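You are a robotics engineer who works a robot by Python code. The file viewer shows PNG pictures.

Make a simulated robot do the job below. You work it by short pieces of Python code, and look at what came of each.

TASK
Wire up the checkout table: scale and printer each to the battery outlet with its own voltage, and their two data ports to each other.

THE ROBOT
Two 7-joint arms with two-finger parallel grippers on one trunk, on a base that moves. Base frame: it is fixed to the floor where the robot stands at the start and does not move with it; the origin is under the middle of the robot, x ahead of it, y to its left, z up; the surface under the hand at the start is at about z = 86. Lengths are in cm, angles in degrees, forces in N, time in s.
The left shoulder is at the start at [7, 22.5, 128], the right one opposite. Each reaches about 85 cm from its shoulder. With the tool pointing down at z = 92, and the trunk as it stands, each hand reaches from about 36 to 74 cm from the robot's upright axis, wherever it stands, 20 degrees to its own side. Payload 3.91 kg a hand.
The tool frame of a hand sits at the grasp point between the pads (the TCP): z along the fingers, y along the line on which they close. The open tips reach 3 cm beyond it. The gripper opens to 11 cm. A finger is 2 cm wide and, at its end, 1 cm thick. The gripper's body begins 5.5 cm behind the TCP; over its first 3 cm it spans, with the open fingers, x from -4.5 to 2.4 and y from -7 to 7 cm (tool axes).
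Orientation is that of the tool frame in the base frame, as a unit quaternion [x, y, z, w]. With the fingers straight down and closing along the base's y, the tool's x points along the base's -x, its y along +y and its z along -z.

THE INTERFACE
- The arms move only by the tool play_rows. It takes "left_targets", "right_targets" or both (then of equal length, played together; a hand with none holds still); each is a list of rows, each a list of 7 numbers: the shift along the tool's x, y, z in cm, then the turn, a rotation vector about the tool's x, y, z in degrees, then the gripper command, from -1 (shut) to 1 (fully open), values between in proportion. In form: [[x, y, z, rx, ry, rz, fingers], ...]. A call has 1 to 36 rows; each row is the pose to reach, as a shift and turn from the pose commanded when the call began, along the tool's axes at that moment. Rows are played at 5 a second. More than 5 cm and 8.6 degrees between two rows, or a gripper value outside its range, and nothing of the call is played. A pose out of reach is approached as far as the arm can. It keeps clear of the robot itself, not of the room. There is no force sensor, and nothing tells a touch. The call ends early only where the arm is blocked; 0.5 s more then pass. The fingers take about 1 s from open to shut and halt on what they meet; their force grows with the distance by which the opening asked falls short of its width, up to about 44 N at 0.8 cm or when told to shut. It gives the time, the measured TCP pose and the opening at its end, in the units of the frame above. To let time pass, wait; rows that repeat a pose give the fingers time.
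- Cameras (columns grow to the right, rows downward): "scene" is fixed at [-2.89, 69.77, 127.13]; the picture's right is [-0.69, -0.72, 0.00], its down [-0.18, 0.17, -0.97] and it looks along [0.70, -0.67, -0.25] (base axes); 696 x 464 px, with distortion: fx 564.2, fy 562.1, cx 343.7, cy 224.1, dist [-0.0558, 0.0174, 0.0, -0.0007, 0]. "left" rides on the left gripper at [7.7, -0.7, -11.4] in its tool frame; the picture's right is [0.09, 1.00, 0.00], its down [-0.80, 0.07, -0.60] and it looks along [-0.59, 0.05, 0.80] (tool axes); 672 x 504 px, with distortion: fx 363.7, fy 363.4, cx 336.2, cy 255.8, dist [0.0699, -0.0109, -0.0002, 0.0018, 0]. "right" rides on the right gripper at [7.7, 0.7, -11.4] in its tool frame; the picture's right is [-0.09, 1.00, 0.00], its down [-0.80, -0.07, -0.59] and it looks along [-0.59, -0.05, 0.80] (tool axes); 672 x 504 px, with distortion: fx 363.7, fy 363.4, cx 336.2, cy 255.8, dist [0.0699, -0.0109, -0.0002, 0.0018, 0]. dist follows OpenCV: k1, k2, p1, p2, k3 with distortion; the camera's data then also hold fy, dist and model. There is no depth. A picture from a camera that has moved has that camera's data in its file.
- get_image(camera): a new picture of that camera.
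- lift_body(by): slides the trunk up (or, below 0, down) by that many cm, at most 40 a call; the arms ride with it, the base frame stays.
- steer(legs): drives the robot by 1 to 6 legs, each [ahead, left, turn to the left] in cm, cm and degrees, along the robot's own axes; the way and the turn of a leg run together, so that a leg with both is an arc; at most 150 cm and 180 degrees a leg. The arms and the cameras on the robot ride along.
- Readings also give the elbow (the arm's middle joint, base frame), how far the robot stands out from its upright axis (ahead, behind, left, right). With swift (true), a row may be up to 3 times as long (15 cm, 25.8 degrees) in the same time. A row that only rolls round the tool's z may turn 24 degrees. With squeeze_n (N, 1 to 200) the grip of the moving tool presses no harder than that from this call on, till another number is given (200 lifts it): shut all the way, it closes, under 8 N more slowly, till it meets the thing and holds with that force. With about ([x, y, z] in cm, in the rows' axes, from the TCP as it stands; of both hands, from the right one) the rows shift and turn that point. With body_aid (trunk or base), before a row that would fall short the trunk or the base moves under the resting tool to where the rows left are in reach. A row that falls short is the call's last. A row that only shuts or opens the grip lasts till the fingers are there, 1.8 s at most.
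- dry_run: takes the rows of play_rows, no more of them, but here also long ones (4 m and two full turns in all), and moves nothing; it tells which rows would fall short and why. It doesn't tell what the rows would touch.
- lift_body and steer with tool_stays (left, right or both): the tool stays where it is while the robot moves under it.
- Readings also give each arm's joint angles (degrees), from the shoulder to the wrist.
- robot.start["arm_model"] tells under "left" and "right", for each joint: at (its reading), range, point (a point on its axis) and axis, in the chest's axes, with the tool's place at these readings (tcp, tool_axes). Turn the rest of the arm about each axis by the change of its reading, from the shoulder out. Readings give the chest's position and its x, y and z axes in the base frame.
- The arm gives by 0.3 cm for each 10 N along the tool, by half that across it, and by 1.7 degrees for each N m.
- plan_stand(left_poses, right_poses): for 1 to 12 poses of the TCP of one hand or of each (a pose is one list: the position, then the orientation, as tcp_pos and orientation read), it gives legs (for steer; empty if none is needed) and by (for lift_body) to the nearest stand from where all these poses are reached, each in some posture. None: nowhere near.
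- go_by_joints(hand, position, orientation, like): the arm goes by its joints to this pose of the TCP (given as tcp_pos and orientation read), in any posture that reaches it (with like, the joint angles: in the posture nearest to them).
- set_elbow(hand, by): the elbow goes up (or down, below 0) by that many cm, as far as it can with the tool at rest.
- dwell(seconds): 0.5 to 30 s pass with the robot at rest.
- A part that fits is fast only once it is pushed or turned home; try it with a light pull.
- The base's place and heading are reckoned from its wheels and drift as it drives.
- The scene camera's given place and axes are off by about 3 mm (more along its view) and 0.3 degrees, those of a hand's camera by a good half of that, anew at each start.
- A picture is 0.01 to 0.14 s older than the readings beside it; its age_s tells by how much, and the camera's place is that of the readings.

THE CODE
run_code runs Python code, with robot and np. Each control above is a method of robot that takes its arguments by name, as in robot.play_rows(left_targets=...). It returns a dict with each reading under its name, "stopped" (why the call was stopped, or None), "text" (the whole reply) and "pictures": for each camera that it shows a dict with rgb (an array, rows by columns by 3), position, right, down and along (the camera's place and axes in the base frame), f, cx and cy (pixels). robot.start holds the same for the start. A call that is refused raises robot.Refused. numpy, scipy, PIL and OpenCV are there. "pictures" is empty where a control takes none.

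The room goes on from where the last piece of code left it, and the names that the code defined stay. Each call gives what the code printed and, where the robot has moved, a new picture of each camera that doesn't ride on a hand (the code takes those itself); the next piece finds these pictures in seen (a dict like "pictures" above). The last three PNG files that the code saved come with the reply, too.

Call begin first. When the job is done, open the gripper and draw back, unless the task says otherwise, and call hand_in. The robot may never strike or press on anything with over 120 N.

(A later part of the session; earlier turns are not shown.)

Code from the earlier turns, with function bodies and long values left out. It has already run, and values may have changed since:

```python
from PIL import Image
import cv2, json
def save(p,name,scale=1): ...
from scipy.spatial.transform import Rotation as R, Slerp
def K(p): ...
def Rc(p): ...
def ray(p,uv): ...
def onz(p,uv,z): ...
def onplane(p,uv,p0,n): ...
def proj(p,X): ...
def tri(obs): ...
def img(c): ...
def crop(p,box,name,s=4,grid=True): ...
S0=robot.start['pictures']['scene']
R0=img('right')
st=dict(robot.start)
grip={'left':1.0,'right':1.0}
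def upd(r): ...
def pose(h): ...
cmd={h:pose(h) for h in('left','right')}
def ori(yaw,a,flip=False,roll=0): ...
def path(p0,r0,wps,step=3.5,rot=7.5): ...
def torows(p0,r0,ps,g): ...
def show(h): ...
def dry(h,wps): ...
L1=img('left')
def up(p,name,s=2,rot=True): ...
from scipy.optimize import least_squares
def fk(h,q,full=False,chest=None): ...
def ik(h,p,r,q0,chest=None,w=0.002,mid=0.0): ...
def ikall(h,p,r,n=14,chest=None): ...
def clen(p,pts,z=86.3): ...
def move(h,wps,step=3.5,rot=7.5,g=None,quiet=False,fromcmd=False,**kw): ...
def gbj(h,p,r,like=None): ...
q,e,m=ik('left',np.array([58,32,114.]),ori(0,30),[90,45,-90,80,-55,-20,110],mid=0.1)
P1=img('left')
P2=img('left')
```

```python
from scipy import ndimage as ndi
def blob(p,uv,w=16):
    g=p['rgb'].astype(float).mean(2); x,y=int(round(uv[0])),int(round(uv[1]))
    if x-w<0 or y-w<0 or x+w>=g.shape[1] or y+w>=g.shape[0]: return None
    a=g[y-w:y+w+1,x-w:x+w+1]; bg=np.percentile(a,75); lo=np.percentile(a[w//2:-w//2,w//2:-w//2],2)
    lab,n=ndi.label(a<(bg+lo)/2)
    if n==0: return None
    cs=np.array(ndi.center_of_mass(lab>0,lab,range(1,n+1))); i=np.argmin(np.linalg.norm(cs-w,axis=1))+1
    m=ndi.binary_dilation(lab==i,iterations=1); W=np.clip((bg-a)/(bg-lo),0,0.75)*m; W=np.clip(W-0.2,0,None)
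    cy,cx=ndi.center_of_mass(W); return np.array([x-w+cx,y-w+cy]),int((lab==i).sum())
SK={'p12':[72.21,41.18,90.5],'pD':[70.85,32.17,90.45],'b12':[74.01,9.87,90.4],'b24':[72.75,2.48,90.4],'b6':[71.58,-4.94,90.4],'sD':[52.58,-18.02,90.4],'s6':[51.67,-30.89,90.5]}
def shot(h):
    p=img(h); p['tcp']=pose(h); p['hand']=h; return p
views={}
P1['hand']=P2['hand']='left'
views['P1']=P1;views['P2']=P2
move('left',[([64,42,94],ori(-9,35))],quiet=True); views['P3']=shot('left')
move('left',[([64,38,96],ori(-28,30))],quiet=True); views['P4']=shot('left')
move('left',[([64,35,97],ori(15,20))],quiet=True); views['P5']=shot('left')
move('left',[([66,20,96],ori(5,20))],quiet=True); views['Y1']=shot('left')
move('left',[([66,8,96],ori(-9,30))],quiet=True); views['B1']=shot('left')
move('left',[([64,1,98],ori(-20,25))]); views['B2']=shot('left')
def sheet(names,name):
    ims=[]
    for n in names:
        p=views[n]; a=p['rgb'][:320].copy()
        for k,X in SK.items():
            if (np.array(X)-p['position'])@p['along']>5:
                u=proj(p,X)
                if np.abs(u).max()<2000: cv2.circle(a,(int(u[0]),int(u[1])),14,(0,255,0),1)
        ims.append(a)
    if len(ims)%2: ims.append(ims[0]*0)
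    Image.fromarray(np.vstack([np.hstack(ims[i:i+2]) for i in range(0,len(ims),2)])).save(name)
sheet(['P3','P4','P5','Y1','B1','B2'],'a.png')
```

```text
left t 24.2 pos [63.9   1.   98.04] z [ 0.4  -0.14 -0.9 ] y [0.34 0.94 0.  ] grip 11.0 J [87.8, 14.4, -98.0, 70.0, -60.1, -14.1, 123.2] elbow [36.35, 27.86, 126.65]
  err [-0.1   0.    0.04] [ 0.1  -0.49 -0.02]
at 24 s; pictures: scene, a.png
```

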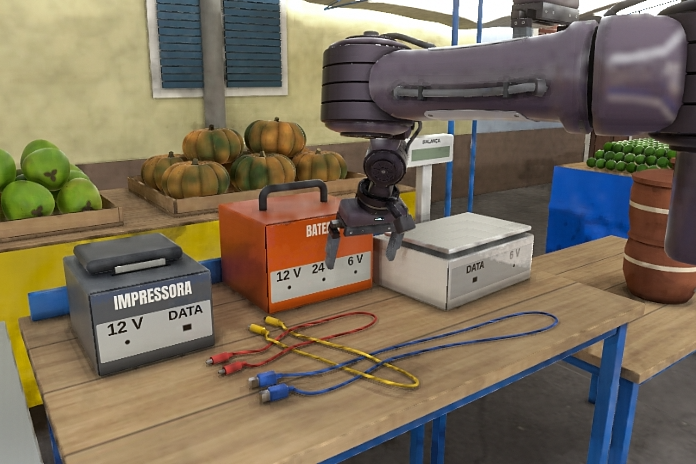

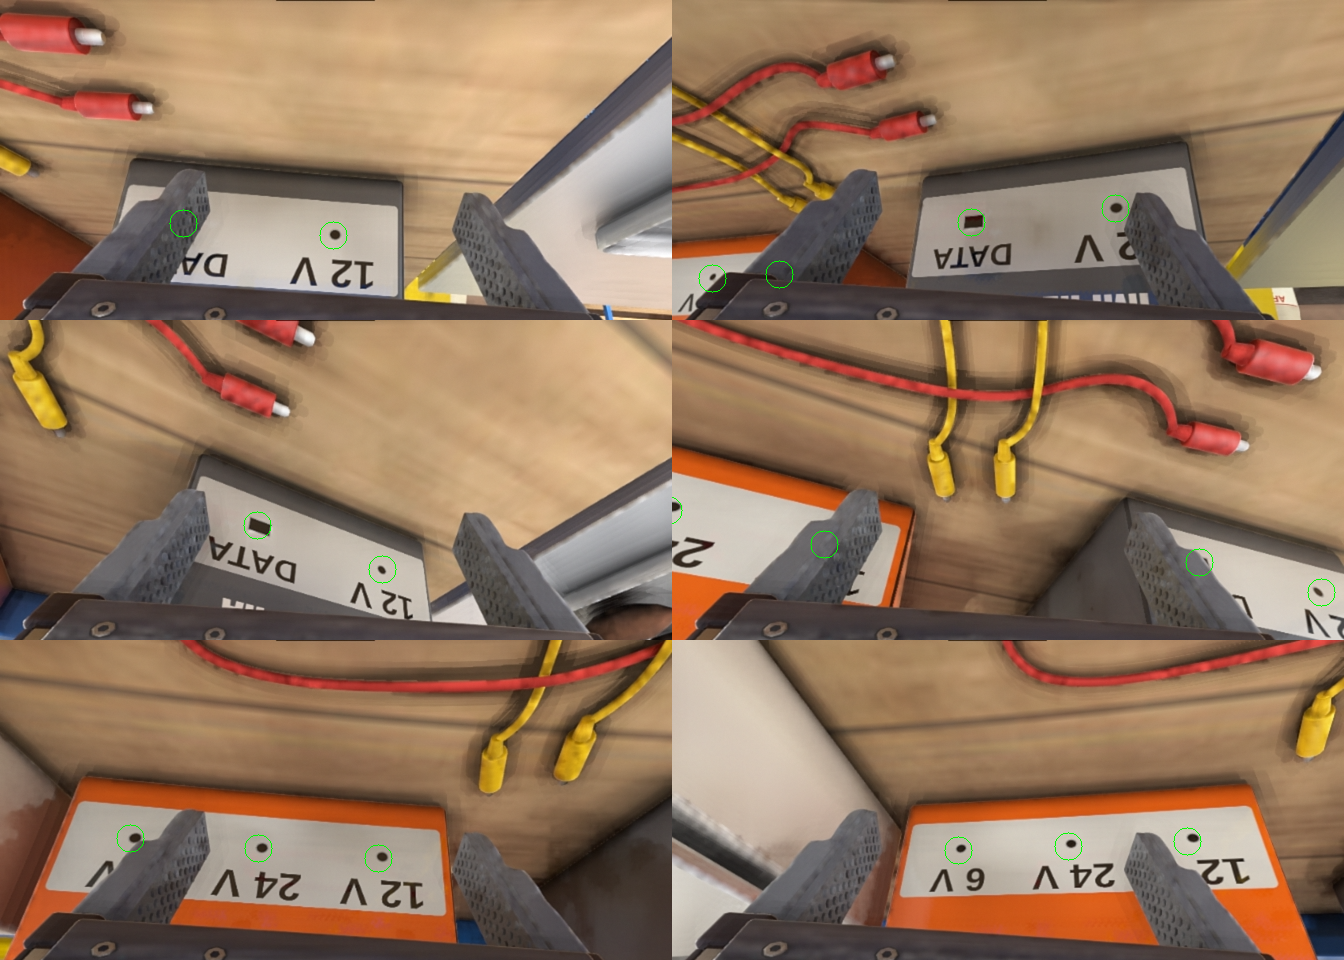

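```python
crop(views['Y1'],(220,0,460,200),'a.png',5)
crop(L1,(190,160,320,260),'b.png',8)
crop(views['P4'],(0,70,180,220),'c.png',6)
OBS={'p12':['P1','P3','P4','P5','Y1'],'pD':['P1','P2','P4','P5'],'b12':['B1','B2'],'b24':['B1','B2'],'b6':['B1','B2','P4']}
for k,ns in OBS.items():
    ob=[]
    for n in ns:
        b=blob(views[n],proj(views[n],SK[k]))
        if b: ob.append((views[n],b[0])); print('  ',n,b)
    print(k,tri(ob))
```

```text
P1 (array([408.4 , 236.75]), 69)
   P3 (array([334.69, 234.21]), 74)
   P4 (array([443.86, 207.46]), 89)
   P5 (array([381.3 , 249.45]), 43)
   Y1 (array([645.72, 271.54]), 46)
p12 (array([72.39, 41.2 , 90.34]), [0.05, 0.02, 0.04, 0.01, 0.01])
   P1 (array([268.3 , 226.52]), 263)
   P2 (array([353.03, 228.5 ]), 316)
   P4 (array([301.33, 221.2 ]), 211)
   P5 (array([259.24, 206.34]), 238)
pD (array([70.92, 32.31, 90.42]), [0.02, 0.03, 0.05, 0.02])
   B1 (array([381.81, 216.38]), 71)
   B2 (array([520.6 , 197.53]), 72)
b12 (array([73.61, 10.08, 90.47]), [0.04, 0.04])
   B1 (array([261.61, 207.49]), 72)
   B2 (array([398.76, 203.31]), 60)
b24 (array([72.66,  2.69, 90.33]), [0.05, 0.05])
   B1 (array([137.56, 204.86]), 286)
   B2 (array([288.61, 208.06]), 51)
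b6 (array([71.56, -4.61, 90.55]), [0.28, 0.28])
at 24 s; pictures: a.png, b.png, c.png
```

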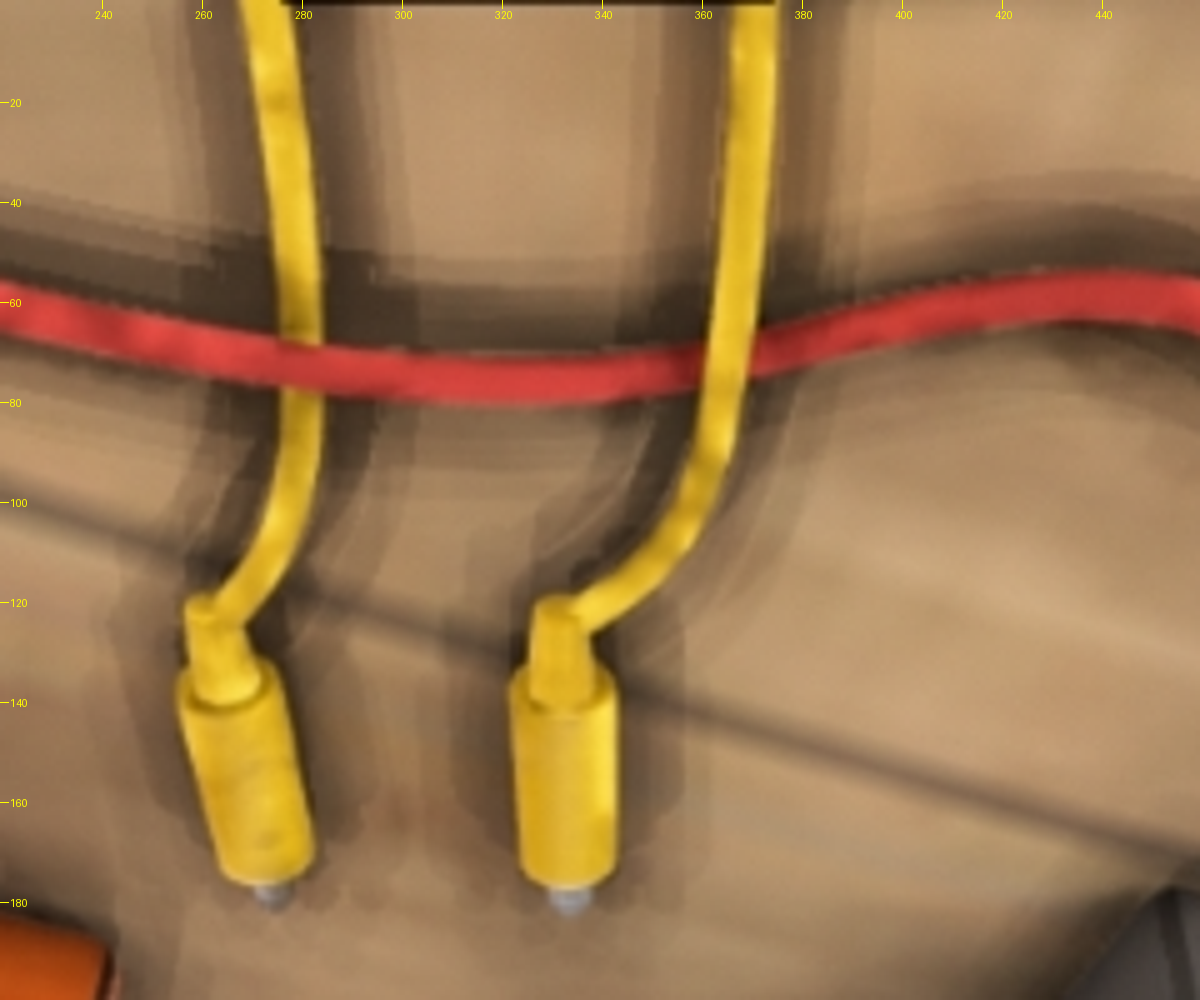

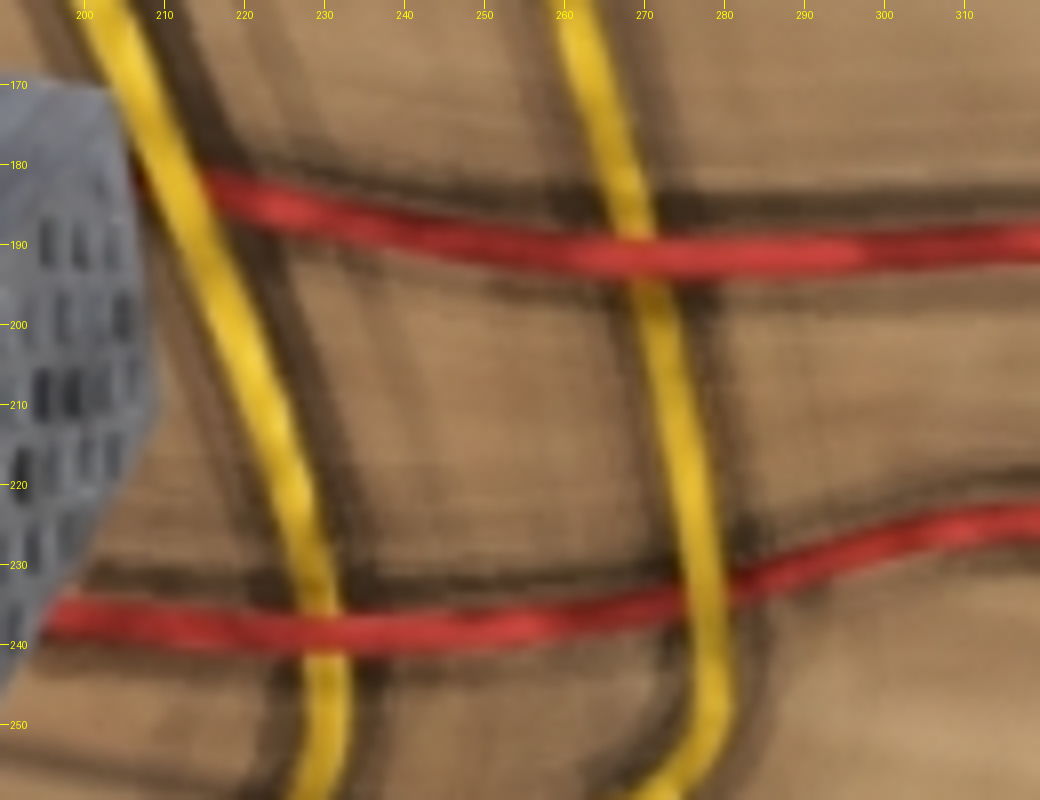

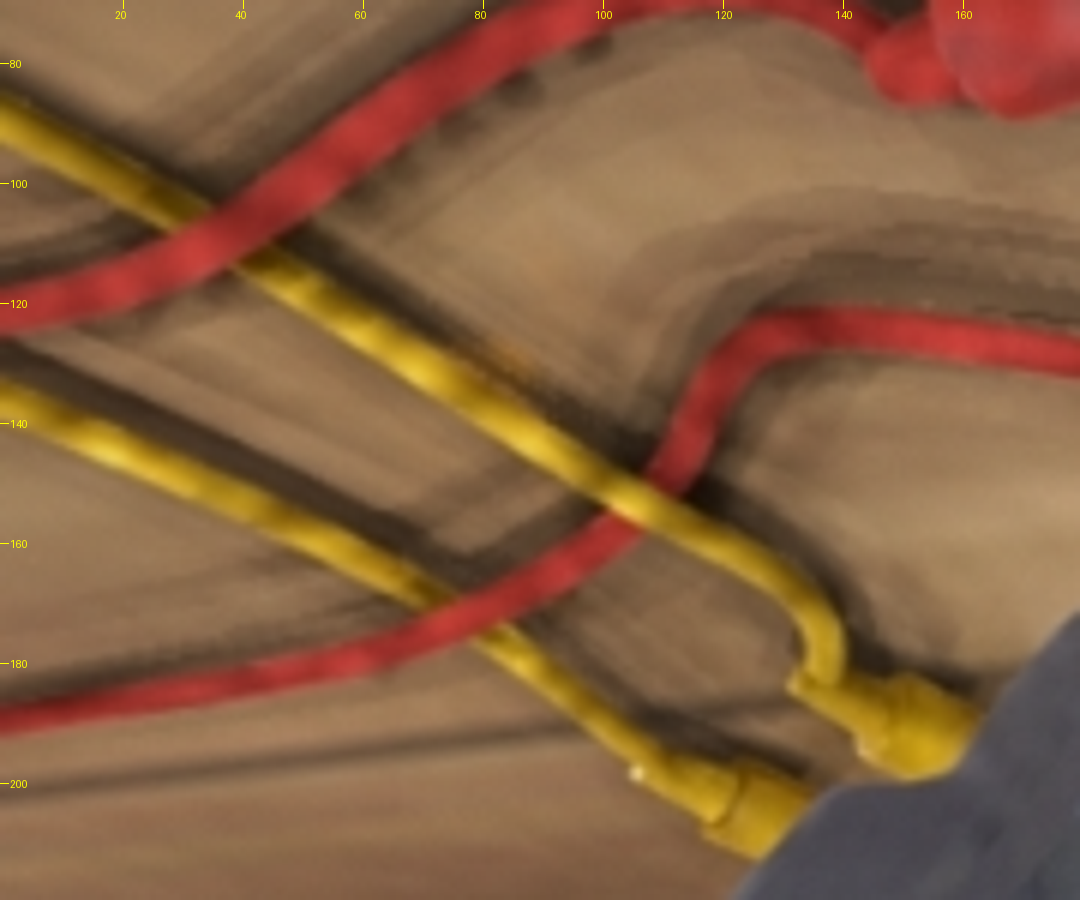

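```python
from scipy.spatial import ConvexHull
def score(p,col):
    a=p['rgb'].astype(float); s=a.sum(2)+30
    if col=='r': return np.clip(((a[...,0]-a[...,1])/s-0.11)/0.25,0,1)
    if col=='y': return np.clip(((a[...,1]-a[...,2])/s-0.11)/0.16,0,1)
    if col=='b': return np.clip(((a[...,2]-a[...,0])/s+0.10)/0.40,0,1)
def dirv(yaw,pit): 
    y,p=np.radians([yaw,pit]); return np.array([np.cos(y)*np.cos(p),np.sin(y)*np.cos(p),np.sin(p)])
def frame(yaw,pit,roll=0): return R.from_euler('ZYX',[yaw,-pit,roll],degrees=True).as_matrix()
TH=np.linspace(0,2*np.pi,32,endpoint=False)
DIM={'rb':0.65,'Lb':2.8,'rt':0.29,'Lt':1.0,'bw':2.0,'bh':1.4,'bL':3.0,'tw':1.25,'th':0.85,'tL':1.2}
def cyl(x0,x1,r): return np.vstack([np.c_[np.full(32,x),r*np.cos(TH),r*np.sin(TH)] for x in(x0,x1)])
def box(x0,x1,w,hh): return np.array([[x,y,z] for x in(x0,x1) for y in(-w/2,w/2) for z in(-hh/2,hh/2)])
def parts(col,D=DIM):
    # origin: centre of the body's front face, x toward the tip
    if col=='b': return box(-D['bL'],0,D['bw'],D['bh']),box(0,D['tL'],D['tw'],D['th'])
    return cyl(-D['Lb'],0,D['rb']),cyl(0,D['Lt'],D['rt'])
def world(x,P): return x[:3]+P@frame(x[3],x[4],x[5] if len(x)>5 else 0).T
def hull(p,X):
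    u=proj(p,X); return u[ConvexHull(u).vertices]
def edges(p,col,H,rng=4,S=None):
    S=score(p,col) if S is None else S; pts=[]
    Hc=np.vstack([H,H[:1]]); d=np.r_[0,np.cumsum(np.linalg.norm(np.diff(Hc,axis=0),axis=1))]
    for s in np.arange(0,d[-1],2.0):
        i=min(np.searchsorted(d,s,'right')-1,len(H)-1); t=(Hc[i+1]-Hc[i])/(d[i+1]-d[i]+1e-9); c=Hc[i]+t*(s-d[i]); n=np.array([t[1],-t[0]])
        ss=np.arange(-rng,rng+.01,0.25); q=c+ss[:,None]*n
        if q.min()<2 or q[:,0].max()>S.shape[1]-2: continue
        v=ndi.map_coordinates(S,[q[:,1],q[:,0]],order=1)
        if v[0]>0.6 and v[-1]<0.3:
            m=(v[0]+v[-1])/2; j=np.where((v[:-1]>=m)&(v[1:]<m))[0][0]; pts.append(c+n*(ss[j]+0.25*(v[j]-m)/(v[j]-v[j+1])))
    return np.array(pts).reshape(-1,2)
def sdist(H,E):
    A=H;B=np.roll(H,-1,0);T=B-A;T/=np.linalg.norm(T,axis=1,keepdims=True)+1e-9;N=np.c_[T[:,1],-T[:,0]]
    return (np.einsum('ijk,jk->ij',E[:,None]-A[None],N)).max(1)
def fitplug(ps,col,x0,free=(0,1,2,3),dims=(),rngs=(8,5,3,3),extra=None):
    x=np.array(list(x0)+[0]*(6-len(x0)),float); D=dict(DIM); free=list(free); Ss=[score(p,col) for p in ps]
    def unpack(v):
        y=x.copy(); y[free]=v[:len(free)]; d=dict(D); d.update(zip(dims,v[len(free):])); return y,d
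    for rng in rngs:
        Es=[edges(p,col,hull(p,world(x,parts(col,D)[0])),rng,S) for p,S in zip(ps,Ss)]
        def f(v):
            y,d=unpack(v); X=world(y,parts(col,d)[0]); o=[sdist(hull(p,X),E) for p,E in zip(ps,Es) if len(E)]
            if extra: o.append(extra(y))
            return np.concatenate(o)
        s=least_squares(f,np.r_[x[free],[D[k] for k in dims]],loss='soft_l1',f_scale=0.5,diff_step=None,x_scale='jac')
        x,D=unpack(s.x)
    print('fit',x,{k:round(D[k],3) for k in dims},'n',[len(E) for E in Es],'med',np.median(np.abs(s.fun)).round(2))
    return x,D
def overlay(ps,col,x,name,D=DIM,w=55,s=5,marks=()):
    ims=[]
    for p in ps:
        c=proj(p,world(x,np.array([[-0.9,0,0]]))); M=np.array([[s,0,-(c[0]-w)*s],[0,s,-(c[1]-w)*s]])
        a=cv2.warpAffine(p['rgb'],M,(2*w*s,2*w*s),flags=cv2.INTER_CUBIC)
        for P in parts(col,D):
            H=hull(p,world(x,P))*s+M[:,2]; cv2.polylines(a,[(H*16).astype(np.int32)],True,(0,255,0),1,cv2.LINE_AA,4)
        for X in marks:
            u=proj(p,X)*s+M[:,2]; cv2.drawMarker(a,(int(u[0]),int(u[1])),(0,255,255),cv2.MARKER_CROSS,14,1)
        ims.append(a)
    n=min(3,len(ims))
    while len(ims)%n: ims.append(ims[0]*0)
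    Image.fromarray(np.vstack([np.hstack(ims[i:i+n]) for i in range(0,len(ims),n)])).save(name)
a=tri([(P1,(237,115)),(P2,(334.5,101)),(L1,(403,252))]);print(a)
ps=[views[n] for n in['P1','P2','P3','P4','P5','Y1']]
xR1,D=fitplug(ps,'r',list(a[0])+[85,0],free=(0,1,2,3,4),dims=('rb','Lb'))
overlay(ps,'r',xR1,'a.png',D)
```

```text
(array([65.37, 31.61, 86.72]), [0.04, 0.05, 0.04])
fit [65.59 31.5  86.48 85.15 -1.16  0.  ] {'rb': np.float64(0.596), 'Lb': np.float64(2.553)} n [61, 74, 62, 52, 69, 64] med 0.49
at 24 s; pictures: a.png
```

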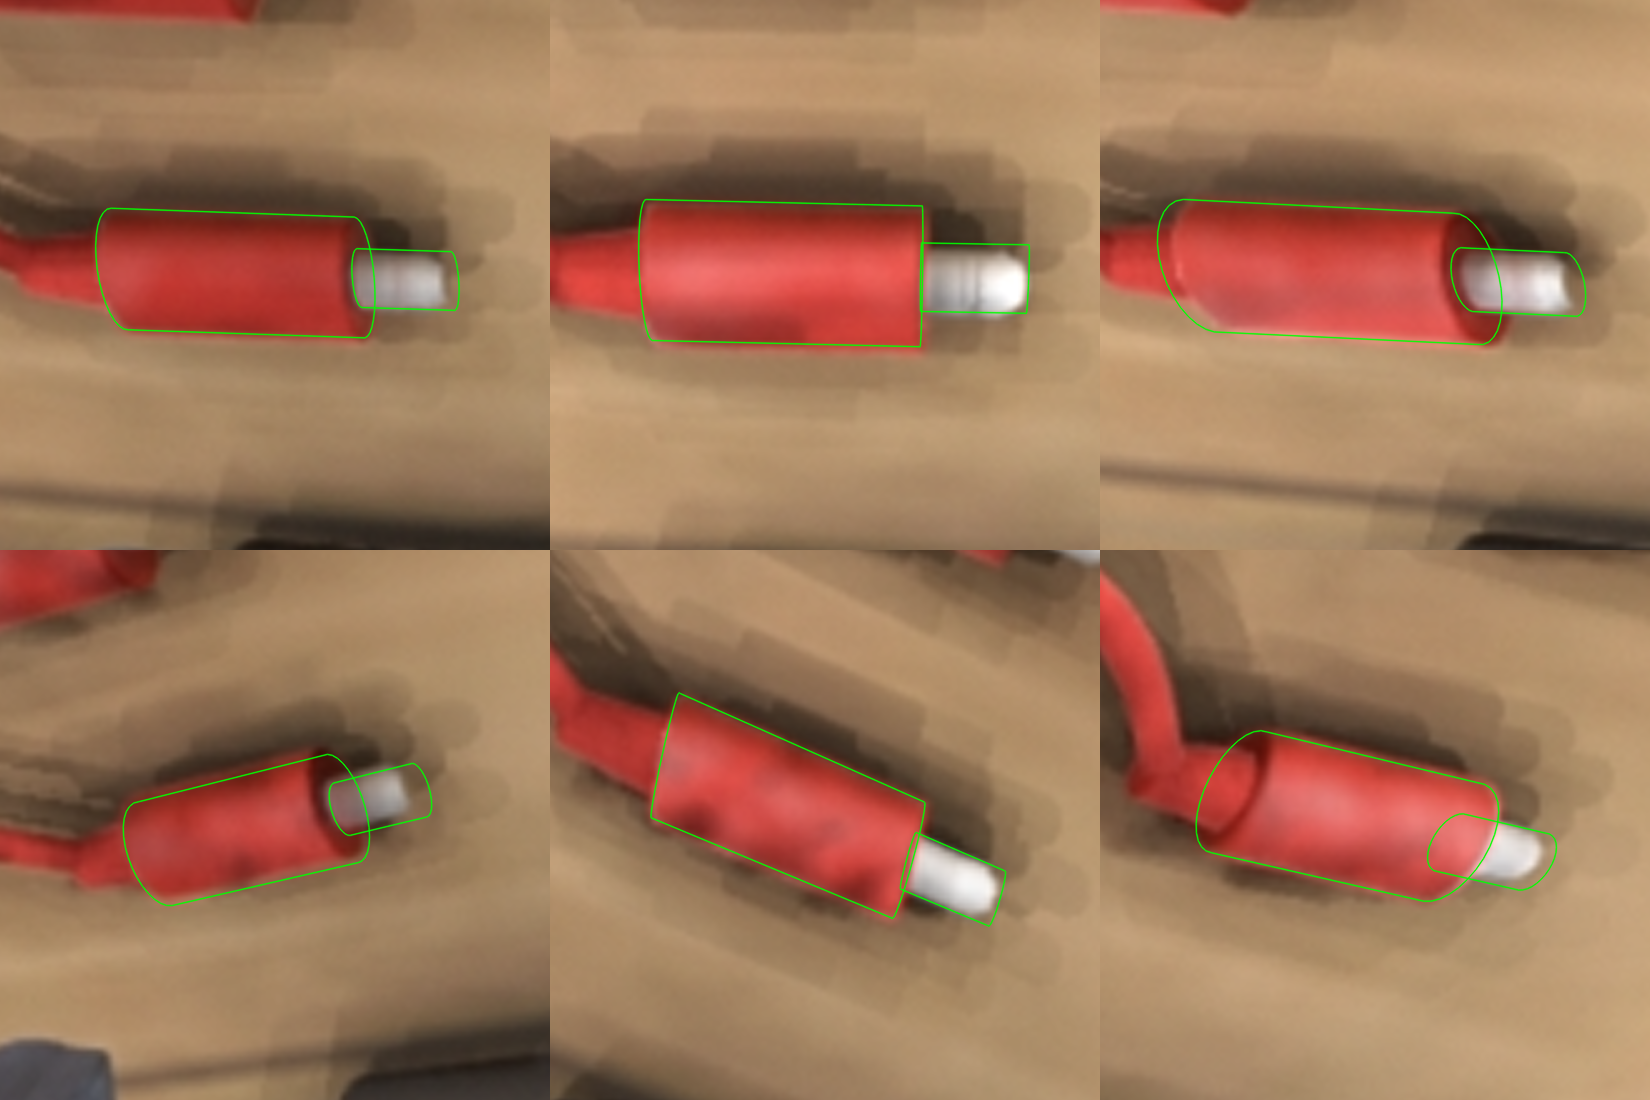

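```python
DIM.update(rb=0.6,Lb=2.55,rt=0.275,Lt=0.95)
TZ=85.95
def setgrip(h,w,n=4,**kw):
    g=-1 if w<=0 else w/11*2-1; grip[h]=g
    upd(robot.play_rows(**{h+'_targets':[[0,0,0,0,0,0,g]]*n},**kw)); print(h,'grip',st[h+'_grip_width'])
a=onz(views['Y1'],(333,171),86.55); print(a)
xYL,_=fitplug([views[n] for n in['Y1','B1','P5','B2']],'y',list(a)+[8,0],free=(0,1,2,3))
a=onz(views['Y1'],(273,171),86.55)
xYR,_=fitplug([views[n] for n in['Y1','B1']],'y',list(a)+[8,0],free=(0,1,2,3))
overlay([views[n] for n in['Y1','B1','P5']],'y',xYL,'a.png')
A=28
def grasp_pose(x,a=A,back=2.1,low=0.12,tz=None):
    r=ori(x[3],a); hh=dirv(x[3],0); c=x[:3]-hh*back; c[2]=(TZ if tz is None else tz)+low
    return c-r.apply([1,0,3]),r
gp,gr=grasp_pose(xYL); print(gp)
move('left',[([62,10,99],ori(-5,25)),(gp+[0,0,4],gr)])
setgrip('left',3.0)
v=views['g1']=shot('left')
tp,tr=pose('left'); w=st['left_grip_width']/2
marks=[tp+tr.apply([sx,sy*w,3]) for sx in(-1,1) for sy in(-1,1)]
def marked(p,marks,box,name,s=5):
    from PIL import ImageDraw
    im=crop(p,box,name,s); d=ImageDraw.Draw(im)
    for X in marks:
        u=(proj(p,X)-box[:2]+0.5)*s; d.line([(u[0]-5,u[1]),(u[0]+5,u[1])],fill=(0,255,0)); d.line([(u[0],u[1]-5),(u[0],u[1]+5)],fill=(0,255,0))
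    im.save(name)
marked(v,marks,(220,60,460,280),'b.png')
```

```text
[71.12 20.23 86.55]
fit [71.24 20.29 86.47 11.15  0.    0.  ] {} n [53, 68, 77, 0] med 0.91
fit [71.93 16.46 86.5  11.93  0.    0.  ] {} n [54, 57] med 0.81
[68.66 19.78 89.19]
left t 26.2 pos [68.61 19.88 93.09] z [ 0.46  0.09 -0.88] y [-0.19  0.98 -0.  ] grip 11.0 J [82.2, 27.8, -98.8, 64.0, -55.9, -21.0, 133.6] elbow [34.23, 34.66, 124.16]
  err [-0.05  0.1  -0.1 ] [-0.1   0.22 -0.41]
left grip 2.98
at 28 s; pictures: scene, a.png, b.png
```

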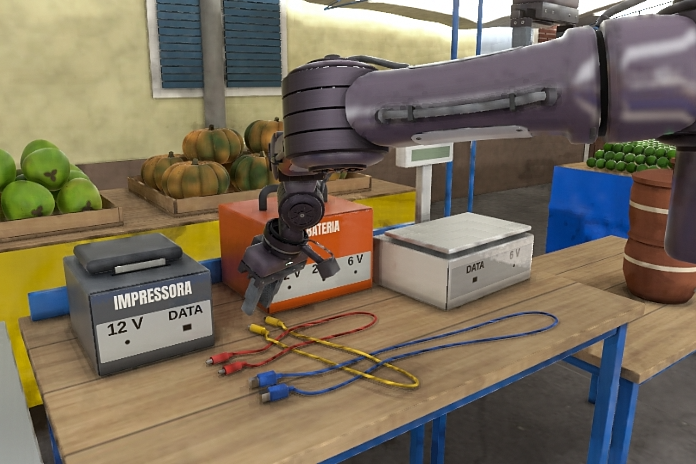

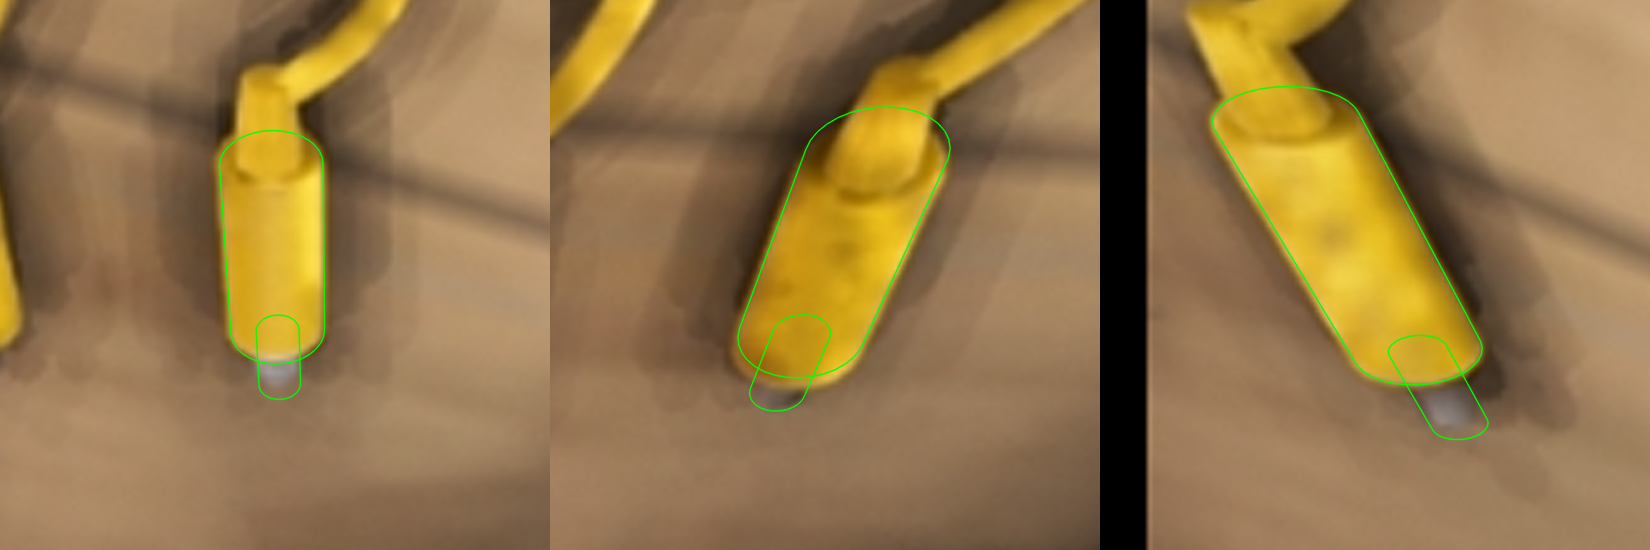

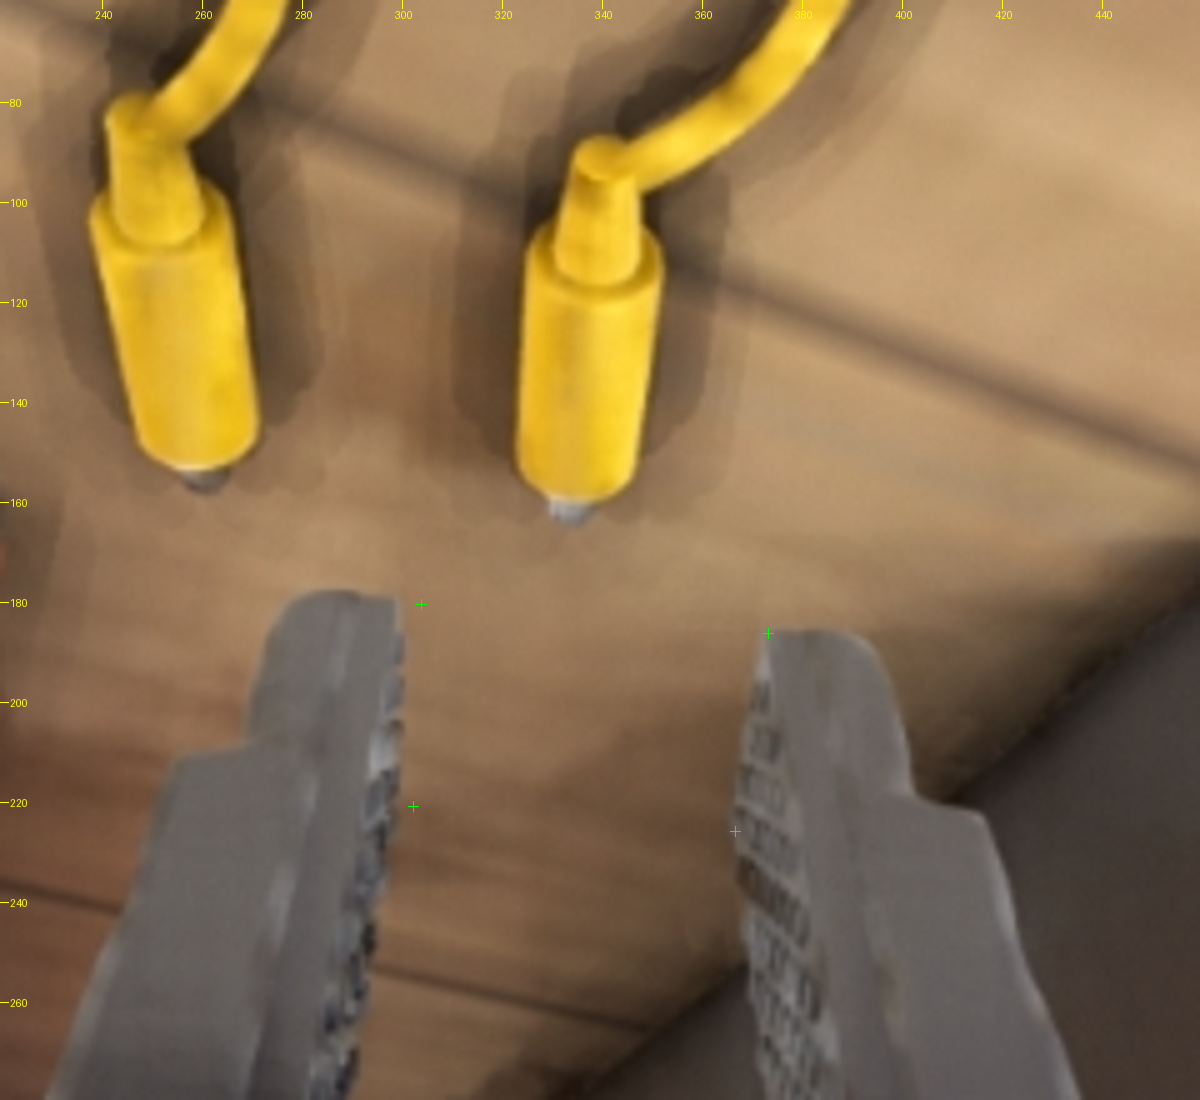

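```python
xYL,_=fitplug([views['g1']],'y',xYL,free=(0,1,3))
gp,gr=grasp_pose(xYL); 
move('left',[(gp+[0,0,1.0],gr)],step=2)
move('left',[(gp,gr)],step=0.5)
v=views['g2']=shot('left')
setgrip('left',0,5)
v2=views['g3']=shot('left'); show('left')
overlay([v,v2],'y',xYL,'a.png')
```

```text
fit [71.   20.18 86.47 11.28  0.    0.  ] {} n [67] med 0.86
left t 29.1 pos [68.57 19.57 90.08] z [ 0.46  0.09 -0.88] y [-0.2   0.98 -0.01] grip 2.98 J [79.0, 26.4, -99.1, 61.5, -52.5, -21.8, 132.7] elbow [34.46, 33.66, 122.59]
  err [ 0.15 -0.1  -0.11] [-0.36  0.06  0.11]
left t 29.7 pos [68.42 19.65 89.34] z [ 0.46  0.09 -0.88] y [-0.2   0.98 -0.  ] grip 2.98 J [78.1, 26.3, -99.5, 61.2, -51.2, -22.4, 132.3] elbow [34.17, 33.97, 122.14]
  err [-0.   -0.02  0.15] [-0.1  -0.28  0.16]
left grip 1.07
left t 31.3 pos [68.43 19.65 89.35] z [ 0.46  0.1  -0.88] y [-0.2   0.98  0.  ] grip 1.07 J [78.2, 25.9, -99.5, 60.6, -51.8, -22.2, 132.2] elbow [34.28, 33.9, 122.22]
at 31 s; pictures: scene, a.png
```

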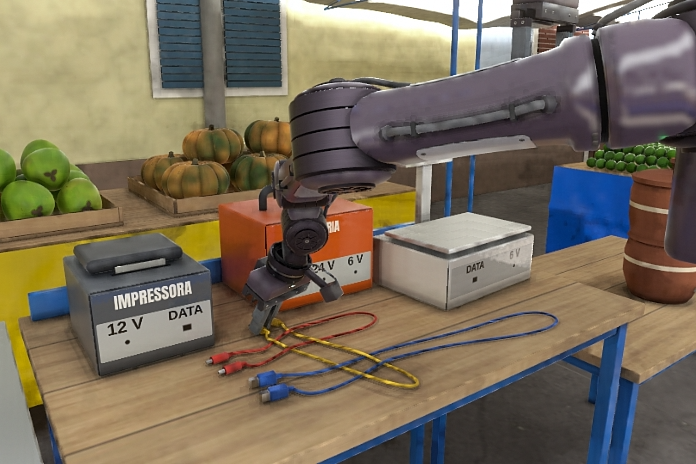

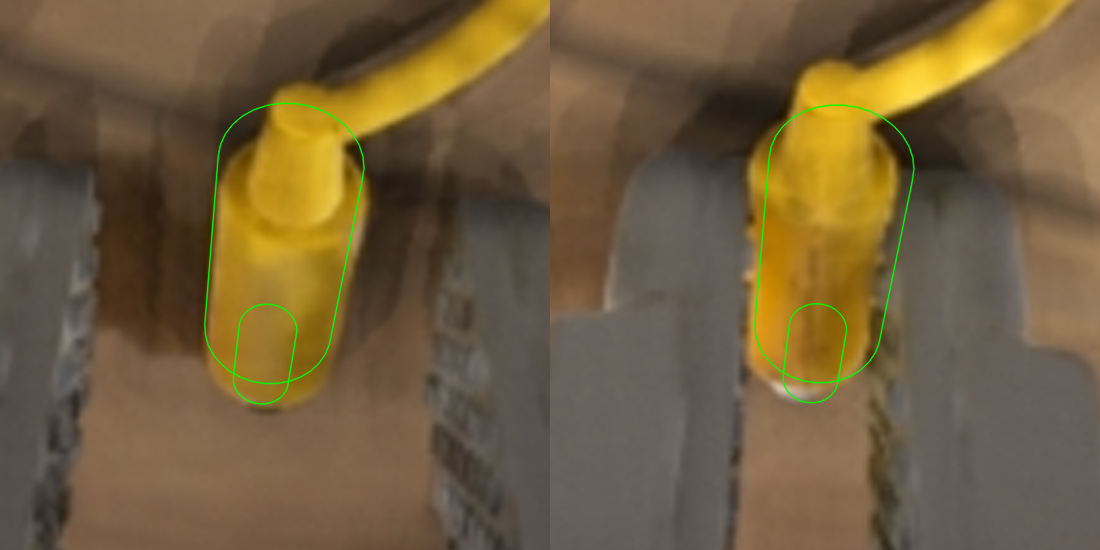

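```python
for u in [(278,232),(300,226),(320,224),(345,230),(363,247),(270,191),(320,190),(355,191),(371,208)]: print(u,onz(L1,u,86.2))
def inhand(h,x):
    tp,tr=pose(h); return tr.inv().apply(x[:3]-tp), tr.inv()*R.from_matrix(frame(x[3],x[4],x[5]))
tp,tr=pose('left')
move('left',[(tp+[-1,0.5,3],tr)],step=1.5)
xt=np.array([62.9,26.0,86.55,82,0,0]); pp,pr=grasp_pose(xt,low=0.6)
dry('left',[(pp+[0,0,2.5],pr),(pp,pr)])
```

```text
(278, 232) [64.53 20.75 86.2 ]
(300, 226) [63.76 22.6  86.2 ]
(320, 224) [63.42 24.26 86.2 ]
(345, 230) [63.83 26.41 86.2 ]
(363, 247) [65.44 28.17 86.2 ]
(270, 191) [60.74 20.15 86.2 ]
(320, 190) [60.3  24.07 86.2 ]
(355, 191) [60.15 26.83 86.2 ]
(371, 208) [61.54 28.3  86.2 ]
left t 32.3 pos [67.31 20.25 92.37] z [ 0.46  0.09 -0.88] y [-0.2   0.98  0.  ] grip 1.07 J [82.1, 29.8, -99.7, 67.9, -55.8, -22.5, 135.8] elbow [33.82, 35.88, 124.04]
  err [-0.12  0.1   0.02] [-0.08 -0.01 -0.14]
every row is in reach
at 32 s; pictures: scene
```

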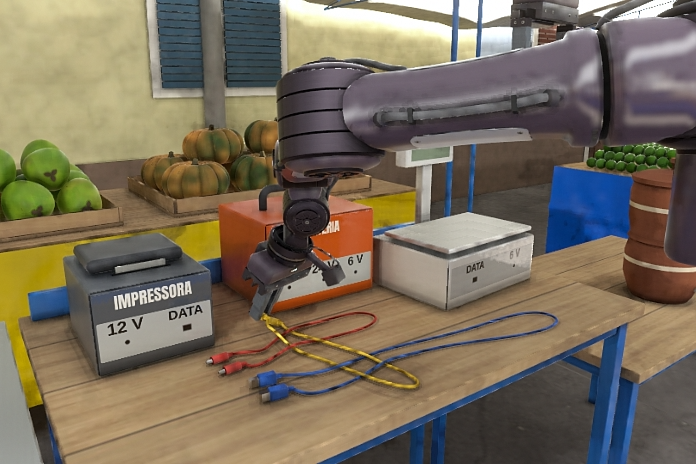

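```python
xt=np.array([61.9,25.5,86.55,87,0,0]); pp,pr=grasp_pose(xt,low=0.5)
move('left',[(pp+[0,0,2.5],pr)],rot=6)
move('left',[(pp,pr)],step=1)
v=shot('left'); crop(v,(150,0,520,280),'a.png',3)
setgrip('left',2.4,4)
move('left',[(pp+[0,-1,5],pr)],step=1.5)
v=views['t1']=shot('left'); crop(v,(0,0,672,330),'b.png',2)
print('printer corner',onz(P2,(283,163),86),tri([(S0,(211,269)),(views['Y1'],(470,290))]))
n=dirv(-9.4,0)
for nm,u,p0 in [('pr top R',(211,270),[70.92,32.31,90.4]),('pr top L',(89,294),[70.92,32.31,90.4]),('bat top L',(266,224),[73.6,10.08,90.4]),('bat top R',(373,208),[73.6,10.08,90.4])]: print(nm,onplane(S0,u,p0,n))
n=dirv(-4,0)
for nm,u in [('sc top L',(448,257)),('sc top R',(533,234)),('sc plate L',(451,249))]: print(nm,onplane(S0,u,[52.58,-18,90.4],n))
print('scale L side',onz(R0,(328,173),86),onz(views['B2'],(85,0),86),onz(views['B2'],(215,155),86))
```

```text
left t 37.6 pos [62.03 22.79 92.11] z [ 0.03  0.47 -0.88] y [-1.    0.06 -0.  ] grip 1.07 J [40.0, 9.9, -27.9, 65.1, -11.2, -105.2, 113.3] elbow [27.83, 26.74, 106.46]
  err [ 0.27 -0.09  0.04] [-0.01 -0.2  -0.22]
left t 38.6 pos [61.57 22.78 89.46] z [ 0.03  0.47 -0.88] y [-1.    0.05 -0.  ] grip 1.07 J [39.1, 10.0, -29.4, 62.6, -10.1, -102.0, 114.2] elbow [26.97, 26.87, 106.05]
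  err [-0.19 -0.1  -0.11] [ 0.09 -0.22  0.19]
left grip 2.47
left t 41.4 pos [61.83 21.83 94.59] z [ 0.03  0.47 -0.88] y [-1.    0.06 -0.  ] grip 2.47 J [41.0, 9.3, -27.5, 67.7, -10.2, -108.9, 111.6] elbow [27.75, 26.34, 106.9]
  err [ 0.07 -0.05  0.02] [-0.01 -0.16 -0.38]
printer corner [70.75 27.88 86.  ] (array([70.09, 27.25, 97.08]), [2.05, 2.05])
pr top R [70.21 28.03 99.03]
pr top L [73.1  45.45 98.92]
bat top L [ 74.33  14.5  103.18]
bat top R [ 70.56  -8.27 103.09]
sc top L [53.18 -9.35 96.82]
sc top R [ 51.29 -36.5   96.3 ]
sc plate L [ 53.13 -10.07  98.17]
scale L side [ 53.09 -10.22  86.  ] [ 59.13 -10.52  86.  ] [ 69.61 -10.22  86.  ]
at 41 s; pictures: scene, a.png, b.png
```

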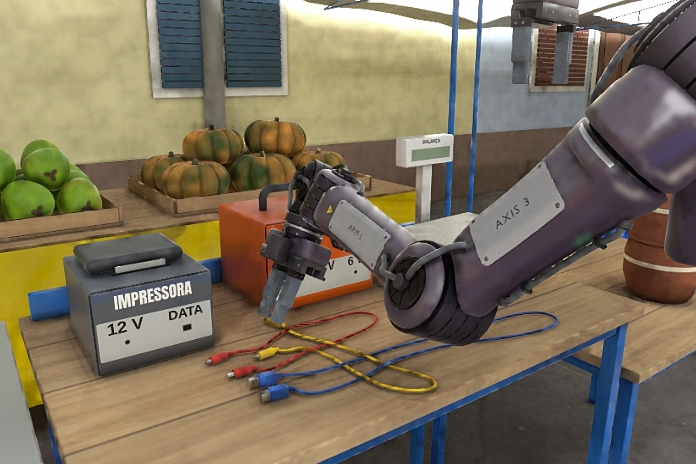

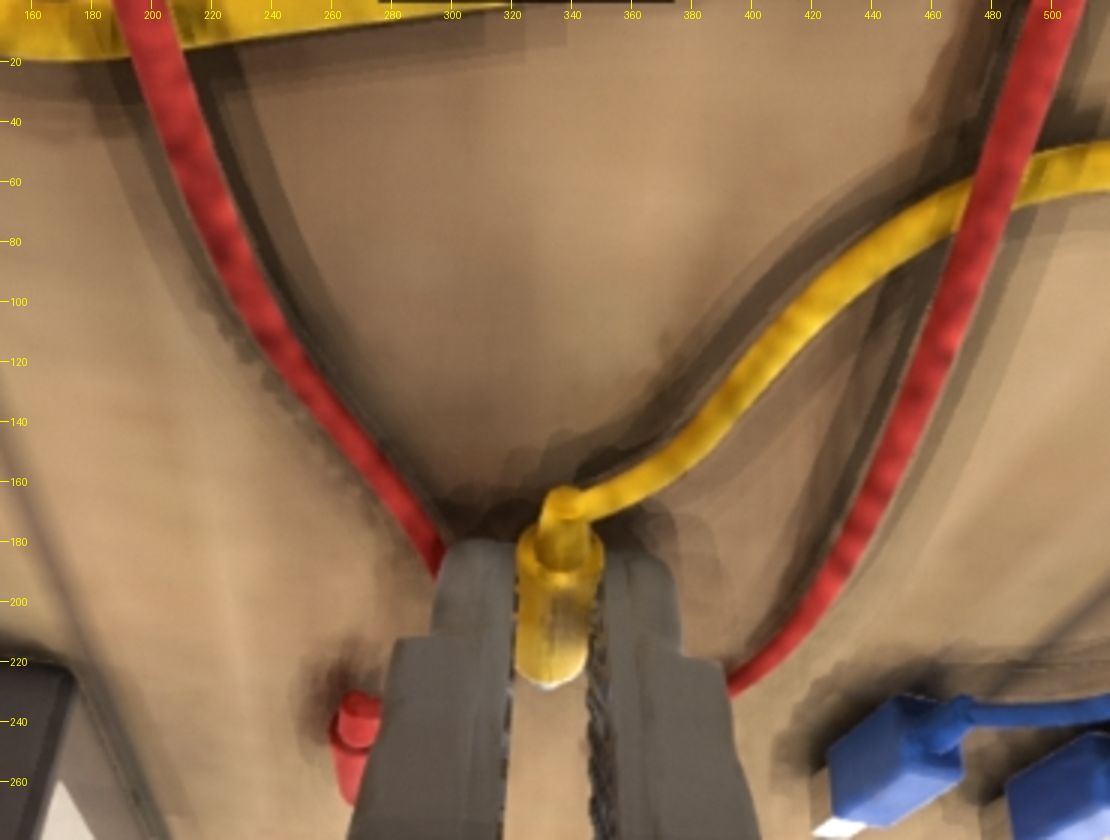

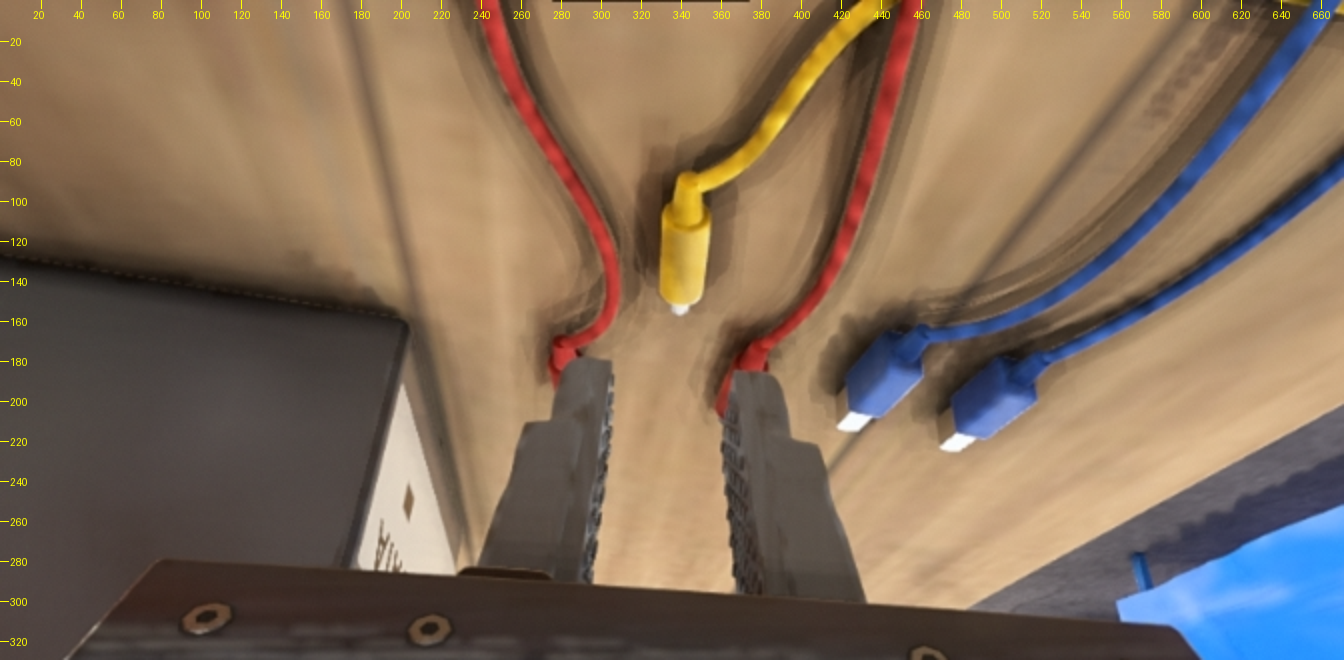

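```python
def boxd(X,c,yaw,dep,wid,top):
    # c: front-left corner
    hh=dirv(yaw,0); rr=np.array([hh[1],-hh[0],0]); d=X-np.array([c[0],c[1],0]); a,b=d@hh,d@rr
    q=np.c_[np.maximum(-a,a-dep),np.maximum(-b,b-wid),X[:,2]-top]
    return np.linalg.norm(np.maximum(q,0),axis=1)+np.minimum(q.max(1),0)
BOX={'printer':((73.1,45.5),-9.4,20,17.8,99.0),'lid':((77,44),-9.4,14,15,102),'battery':((74.3,14.5),-9,17,23.1,103.2),'handle':((80,10),-9,4,16,109),'scale':((53.1,-9.8),-4,28,27,98.2),'pole':((76,-17),-4,8,17,117)}
def gpts(h,w):
    hw=max(5.7,w/2+1.6); g=lambda a,b,n:np.linspace(a,b,n)
    body=np.array([[x,y,z] for x in g(-4.5,2.4,6) for y in g(-hw,hw,15) for z in g(-5.5,-12,6)])
    cam=np.array([[x,y,z] for x in g(5,10.5,3) for y in g(-3,3,3) for z in g(-15,-9.5,3)])
    wr=np.array([[4.5*np.cos(t),4.5*np.sin(t),z] for t in TH[::3] for z in g(-12,-23,5)])
    return {'body':body,'cam':cam,'wrist':wr}
def clear(h,p,r,w=3,th=2.5):
    o={}
    for k,P in gpts(h,w).items():
        X=p+r.apply(P)
        for b,B in BOX.items():
            d=boxd(X,*B).min()
            if d<th: o[k+'-'+b]=round(float(d),1)
        if X[:,2].min()-86<th+1: o[k+'-table']=round(X[:,2].min()-86,1)
    return o
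def armclear(h,q=None):
    P,T,J=fk(h,st[h+'_joint angles'] if q is None else q,True); X=np.array([J[3]+(J[5]-J[3])*t for t in np.linspace(0,1,12)])
    return {b:round(float(boxd(X,*B).min()-6),1) for b,B in BOX.items()}
x=xR1.copy(); x[3]=66
gp,gr=grasp_pose(x,a=35,back=2.3); gp[:2]+= (xR1[:2]-dirv(85,0)[:2]*1.6)-(x[:2]-dirv(66,0)[:2]*1.6)
print(gp,clear('left',gp,gr),clear('left',gp+[0,0,4],gr),armclear('left'))
dry('left',[(gp+[-1,-1,4],gr),(gp,gr)])
q,e,m=ik('left',gp,gr,st['left_joint angles']); print(q,e,m,armclear('left',q))
```

```text
[64.8  28.45 89.1 ] {'body-printer': 1.2} {'body-printer': 1.7} {'printer': 15.7, 'lid': 17.3, 'battery': 9.4, 'handle': 13.4, 'scale': 20.8, 'pole': 27.5}
every row is in reach
[ 40.35  19.13 -35.56  62.91 -16.23 -88.05 102.52] 0.000506837262740477 26.954984083956546 {'printer': 8.8, 'lid': 12.0, 'battery': 8.6, 'handle': 15.4, 'scale': 23.4, 'pole': 32.8}
at 41 s; pictures: scene
```

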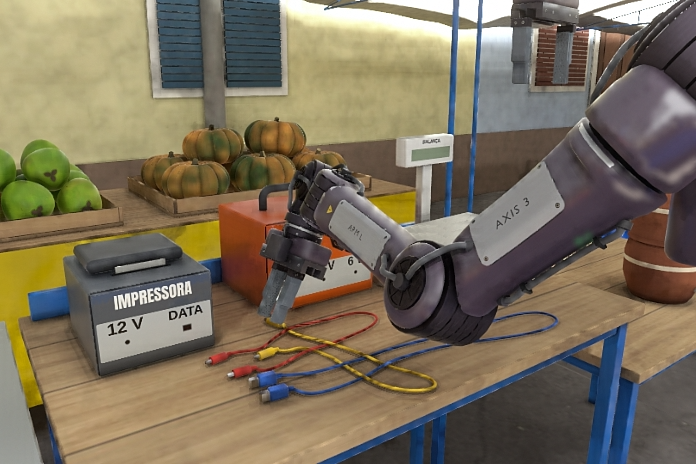

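```python
move('left',[(gp+[-0.8,-1.2,3],gr)],step=1.5,g=3.0/11*2-1)
v=views['r1a']=shot('left'); overlay([v],'r',xR1,'a.png',w=90)
crop(v,(0,0,672,330),'b.png',2)
```

```text
left t 42.9 pos [64.04 27.34 92.  ] z [ 0.23  0.53 -0.82] y [-0.92  0.4   0.01] grip 2.96 J [38.9, 19.1, -32.9, 69.9, -18.1, -94.5, 102.9] elbow [26.36, 31.22, 106.65]
  err [ 0.04  0.09 -0.1 ] [0.2  0.25 0.31]
at 43 s; pictures: scene, a.png, b.png
```

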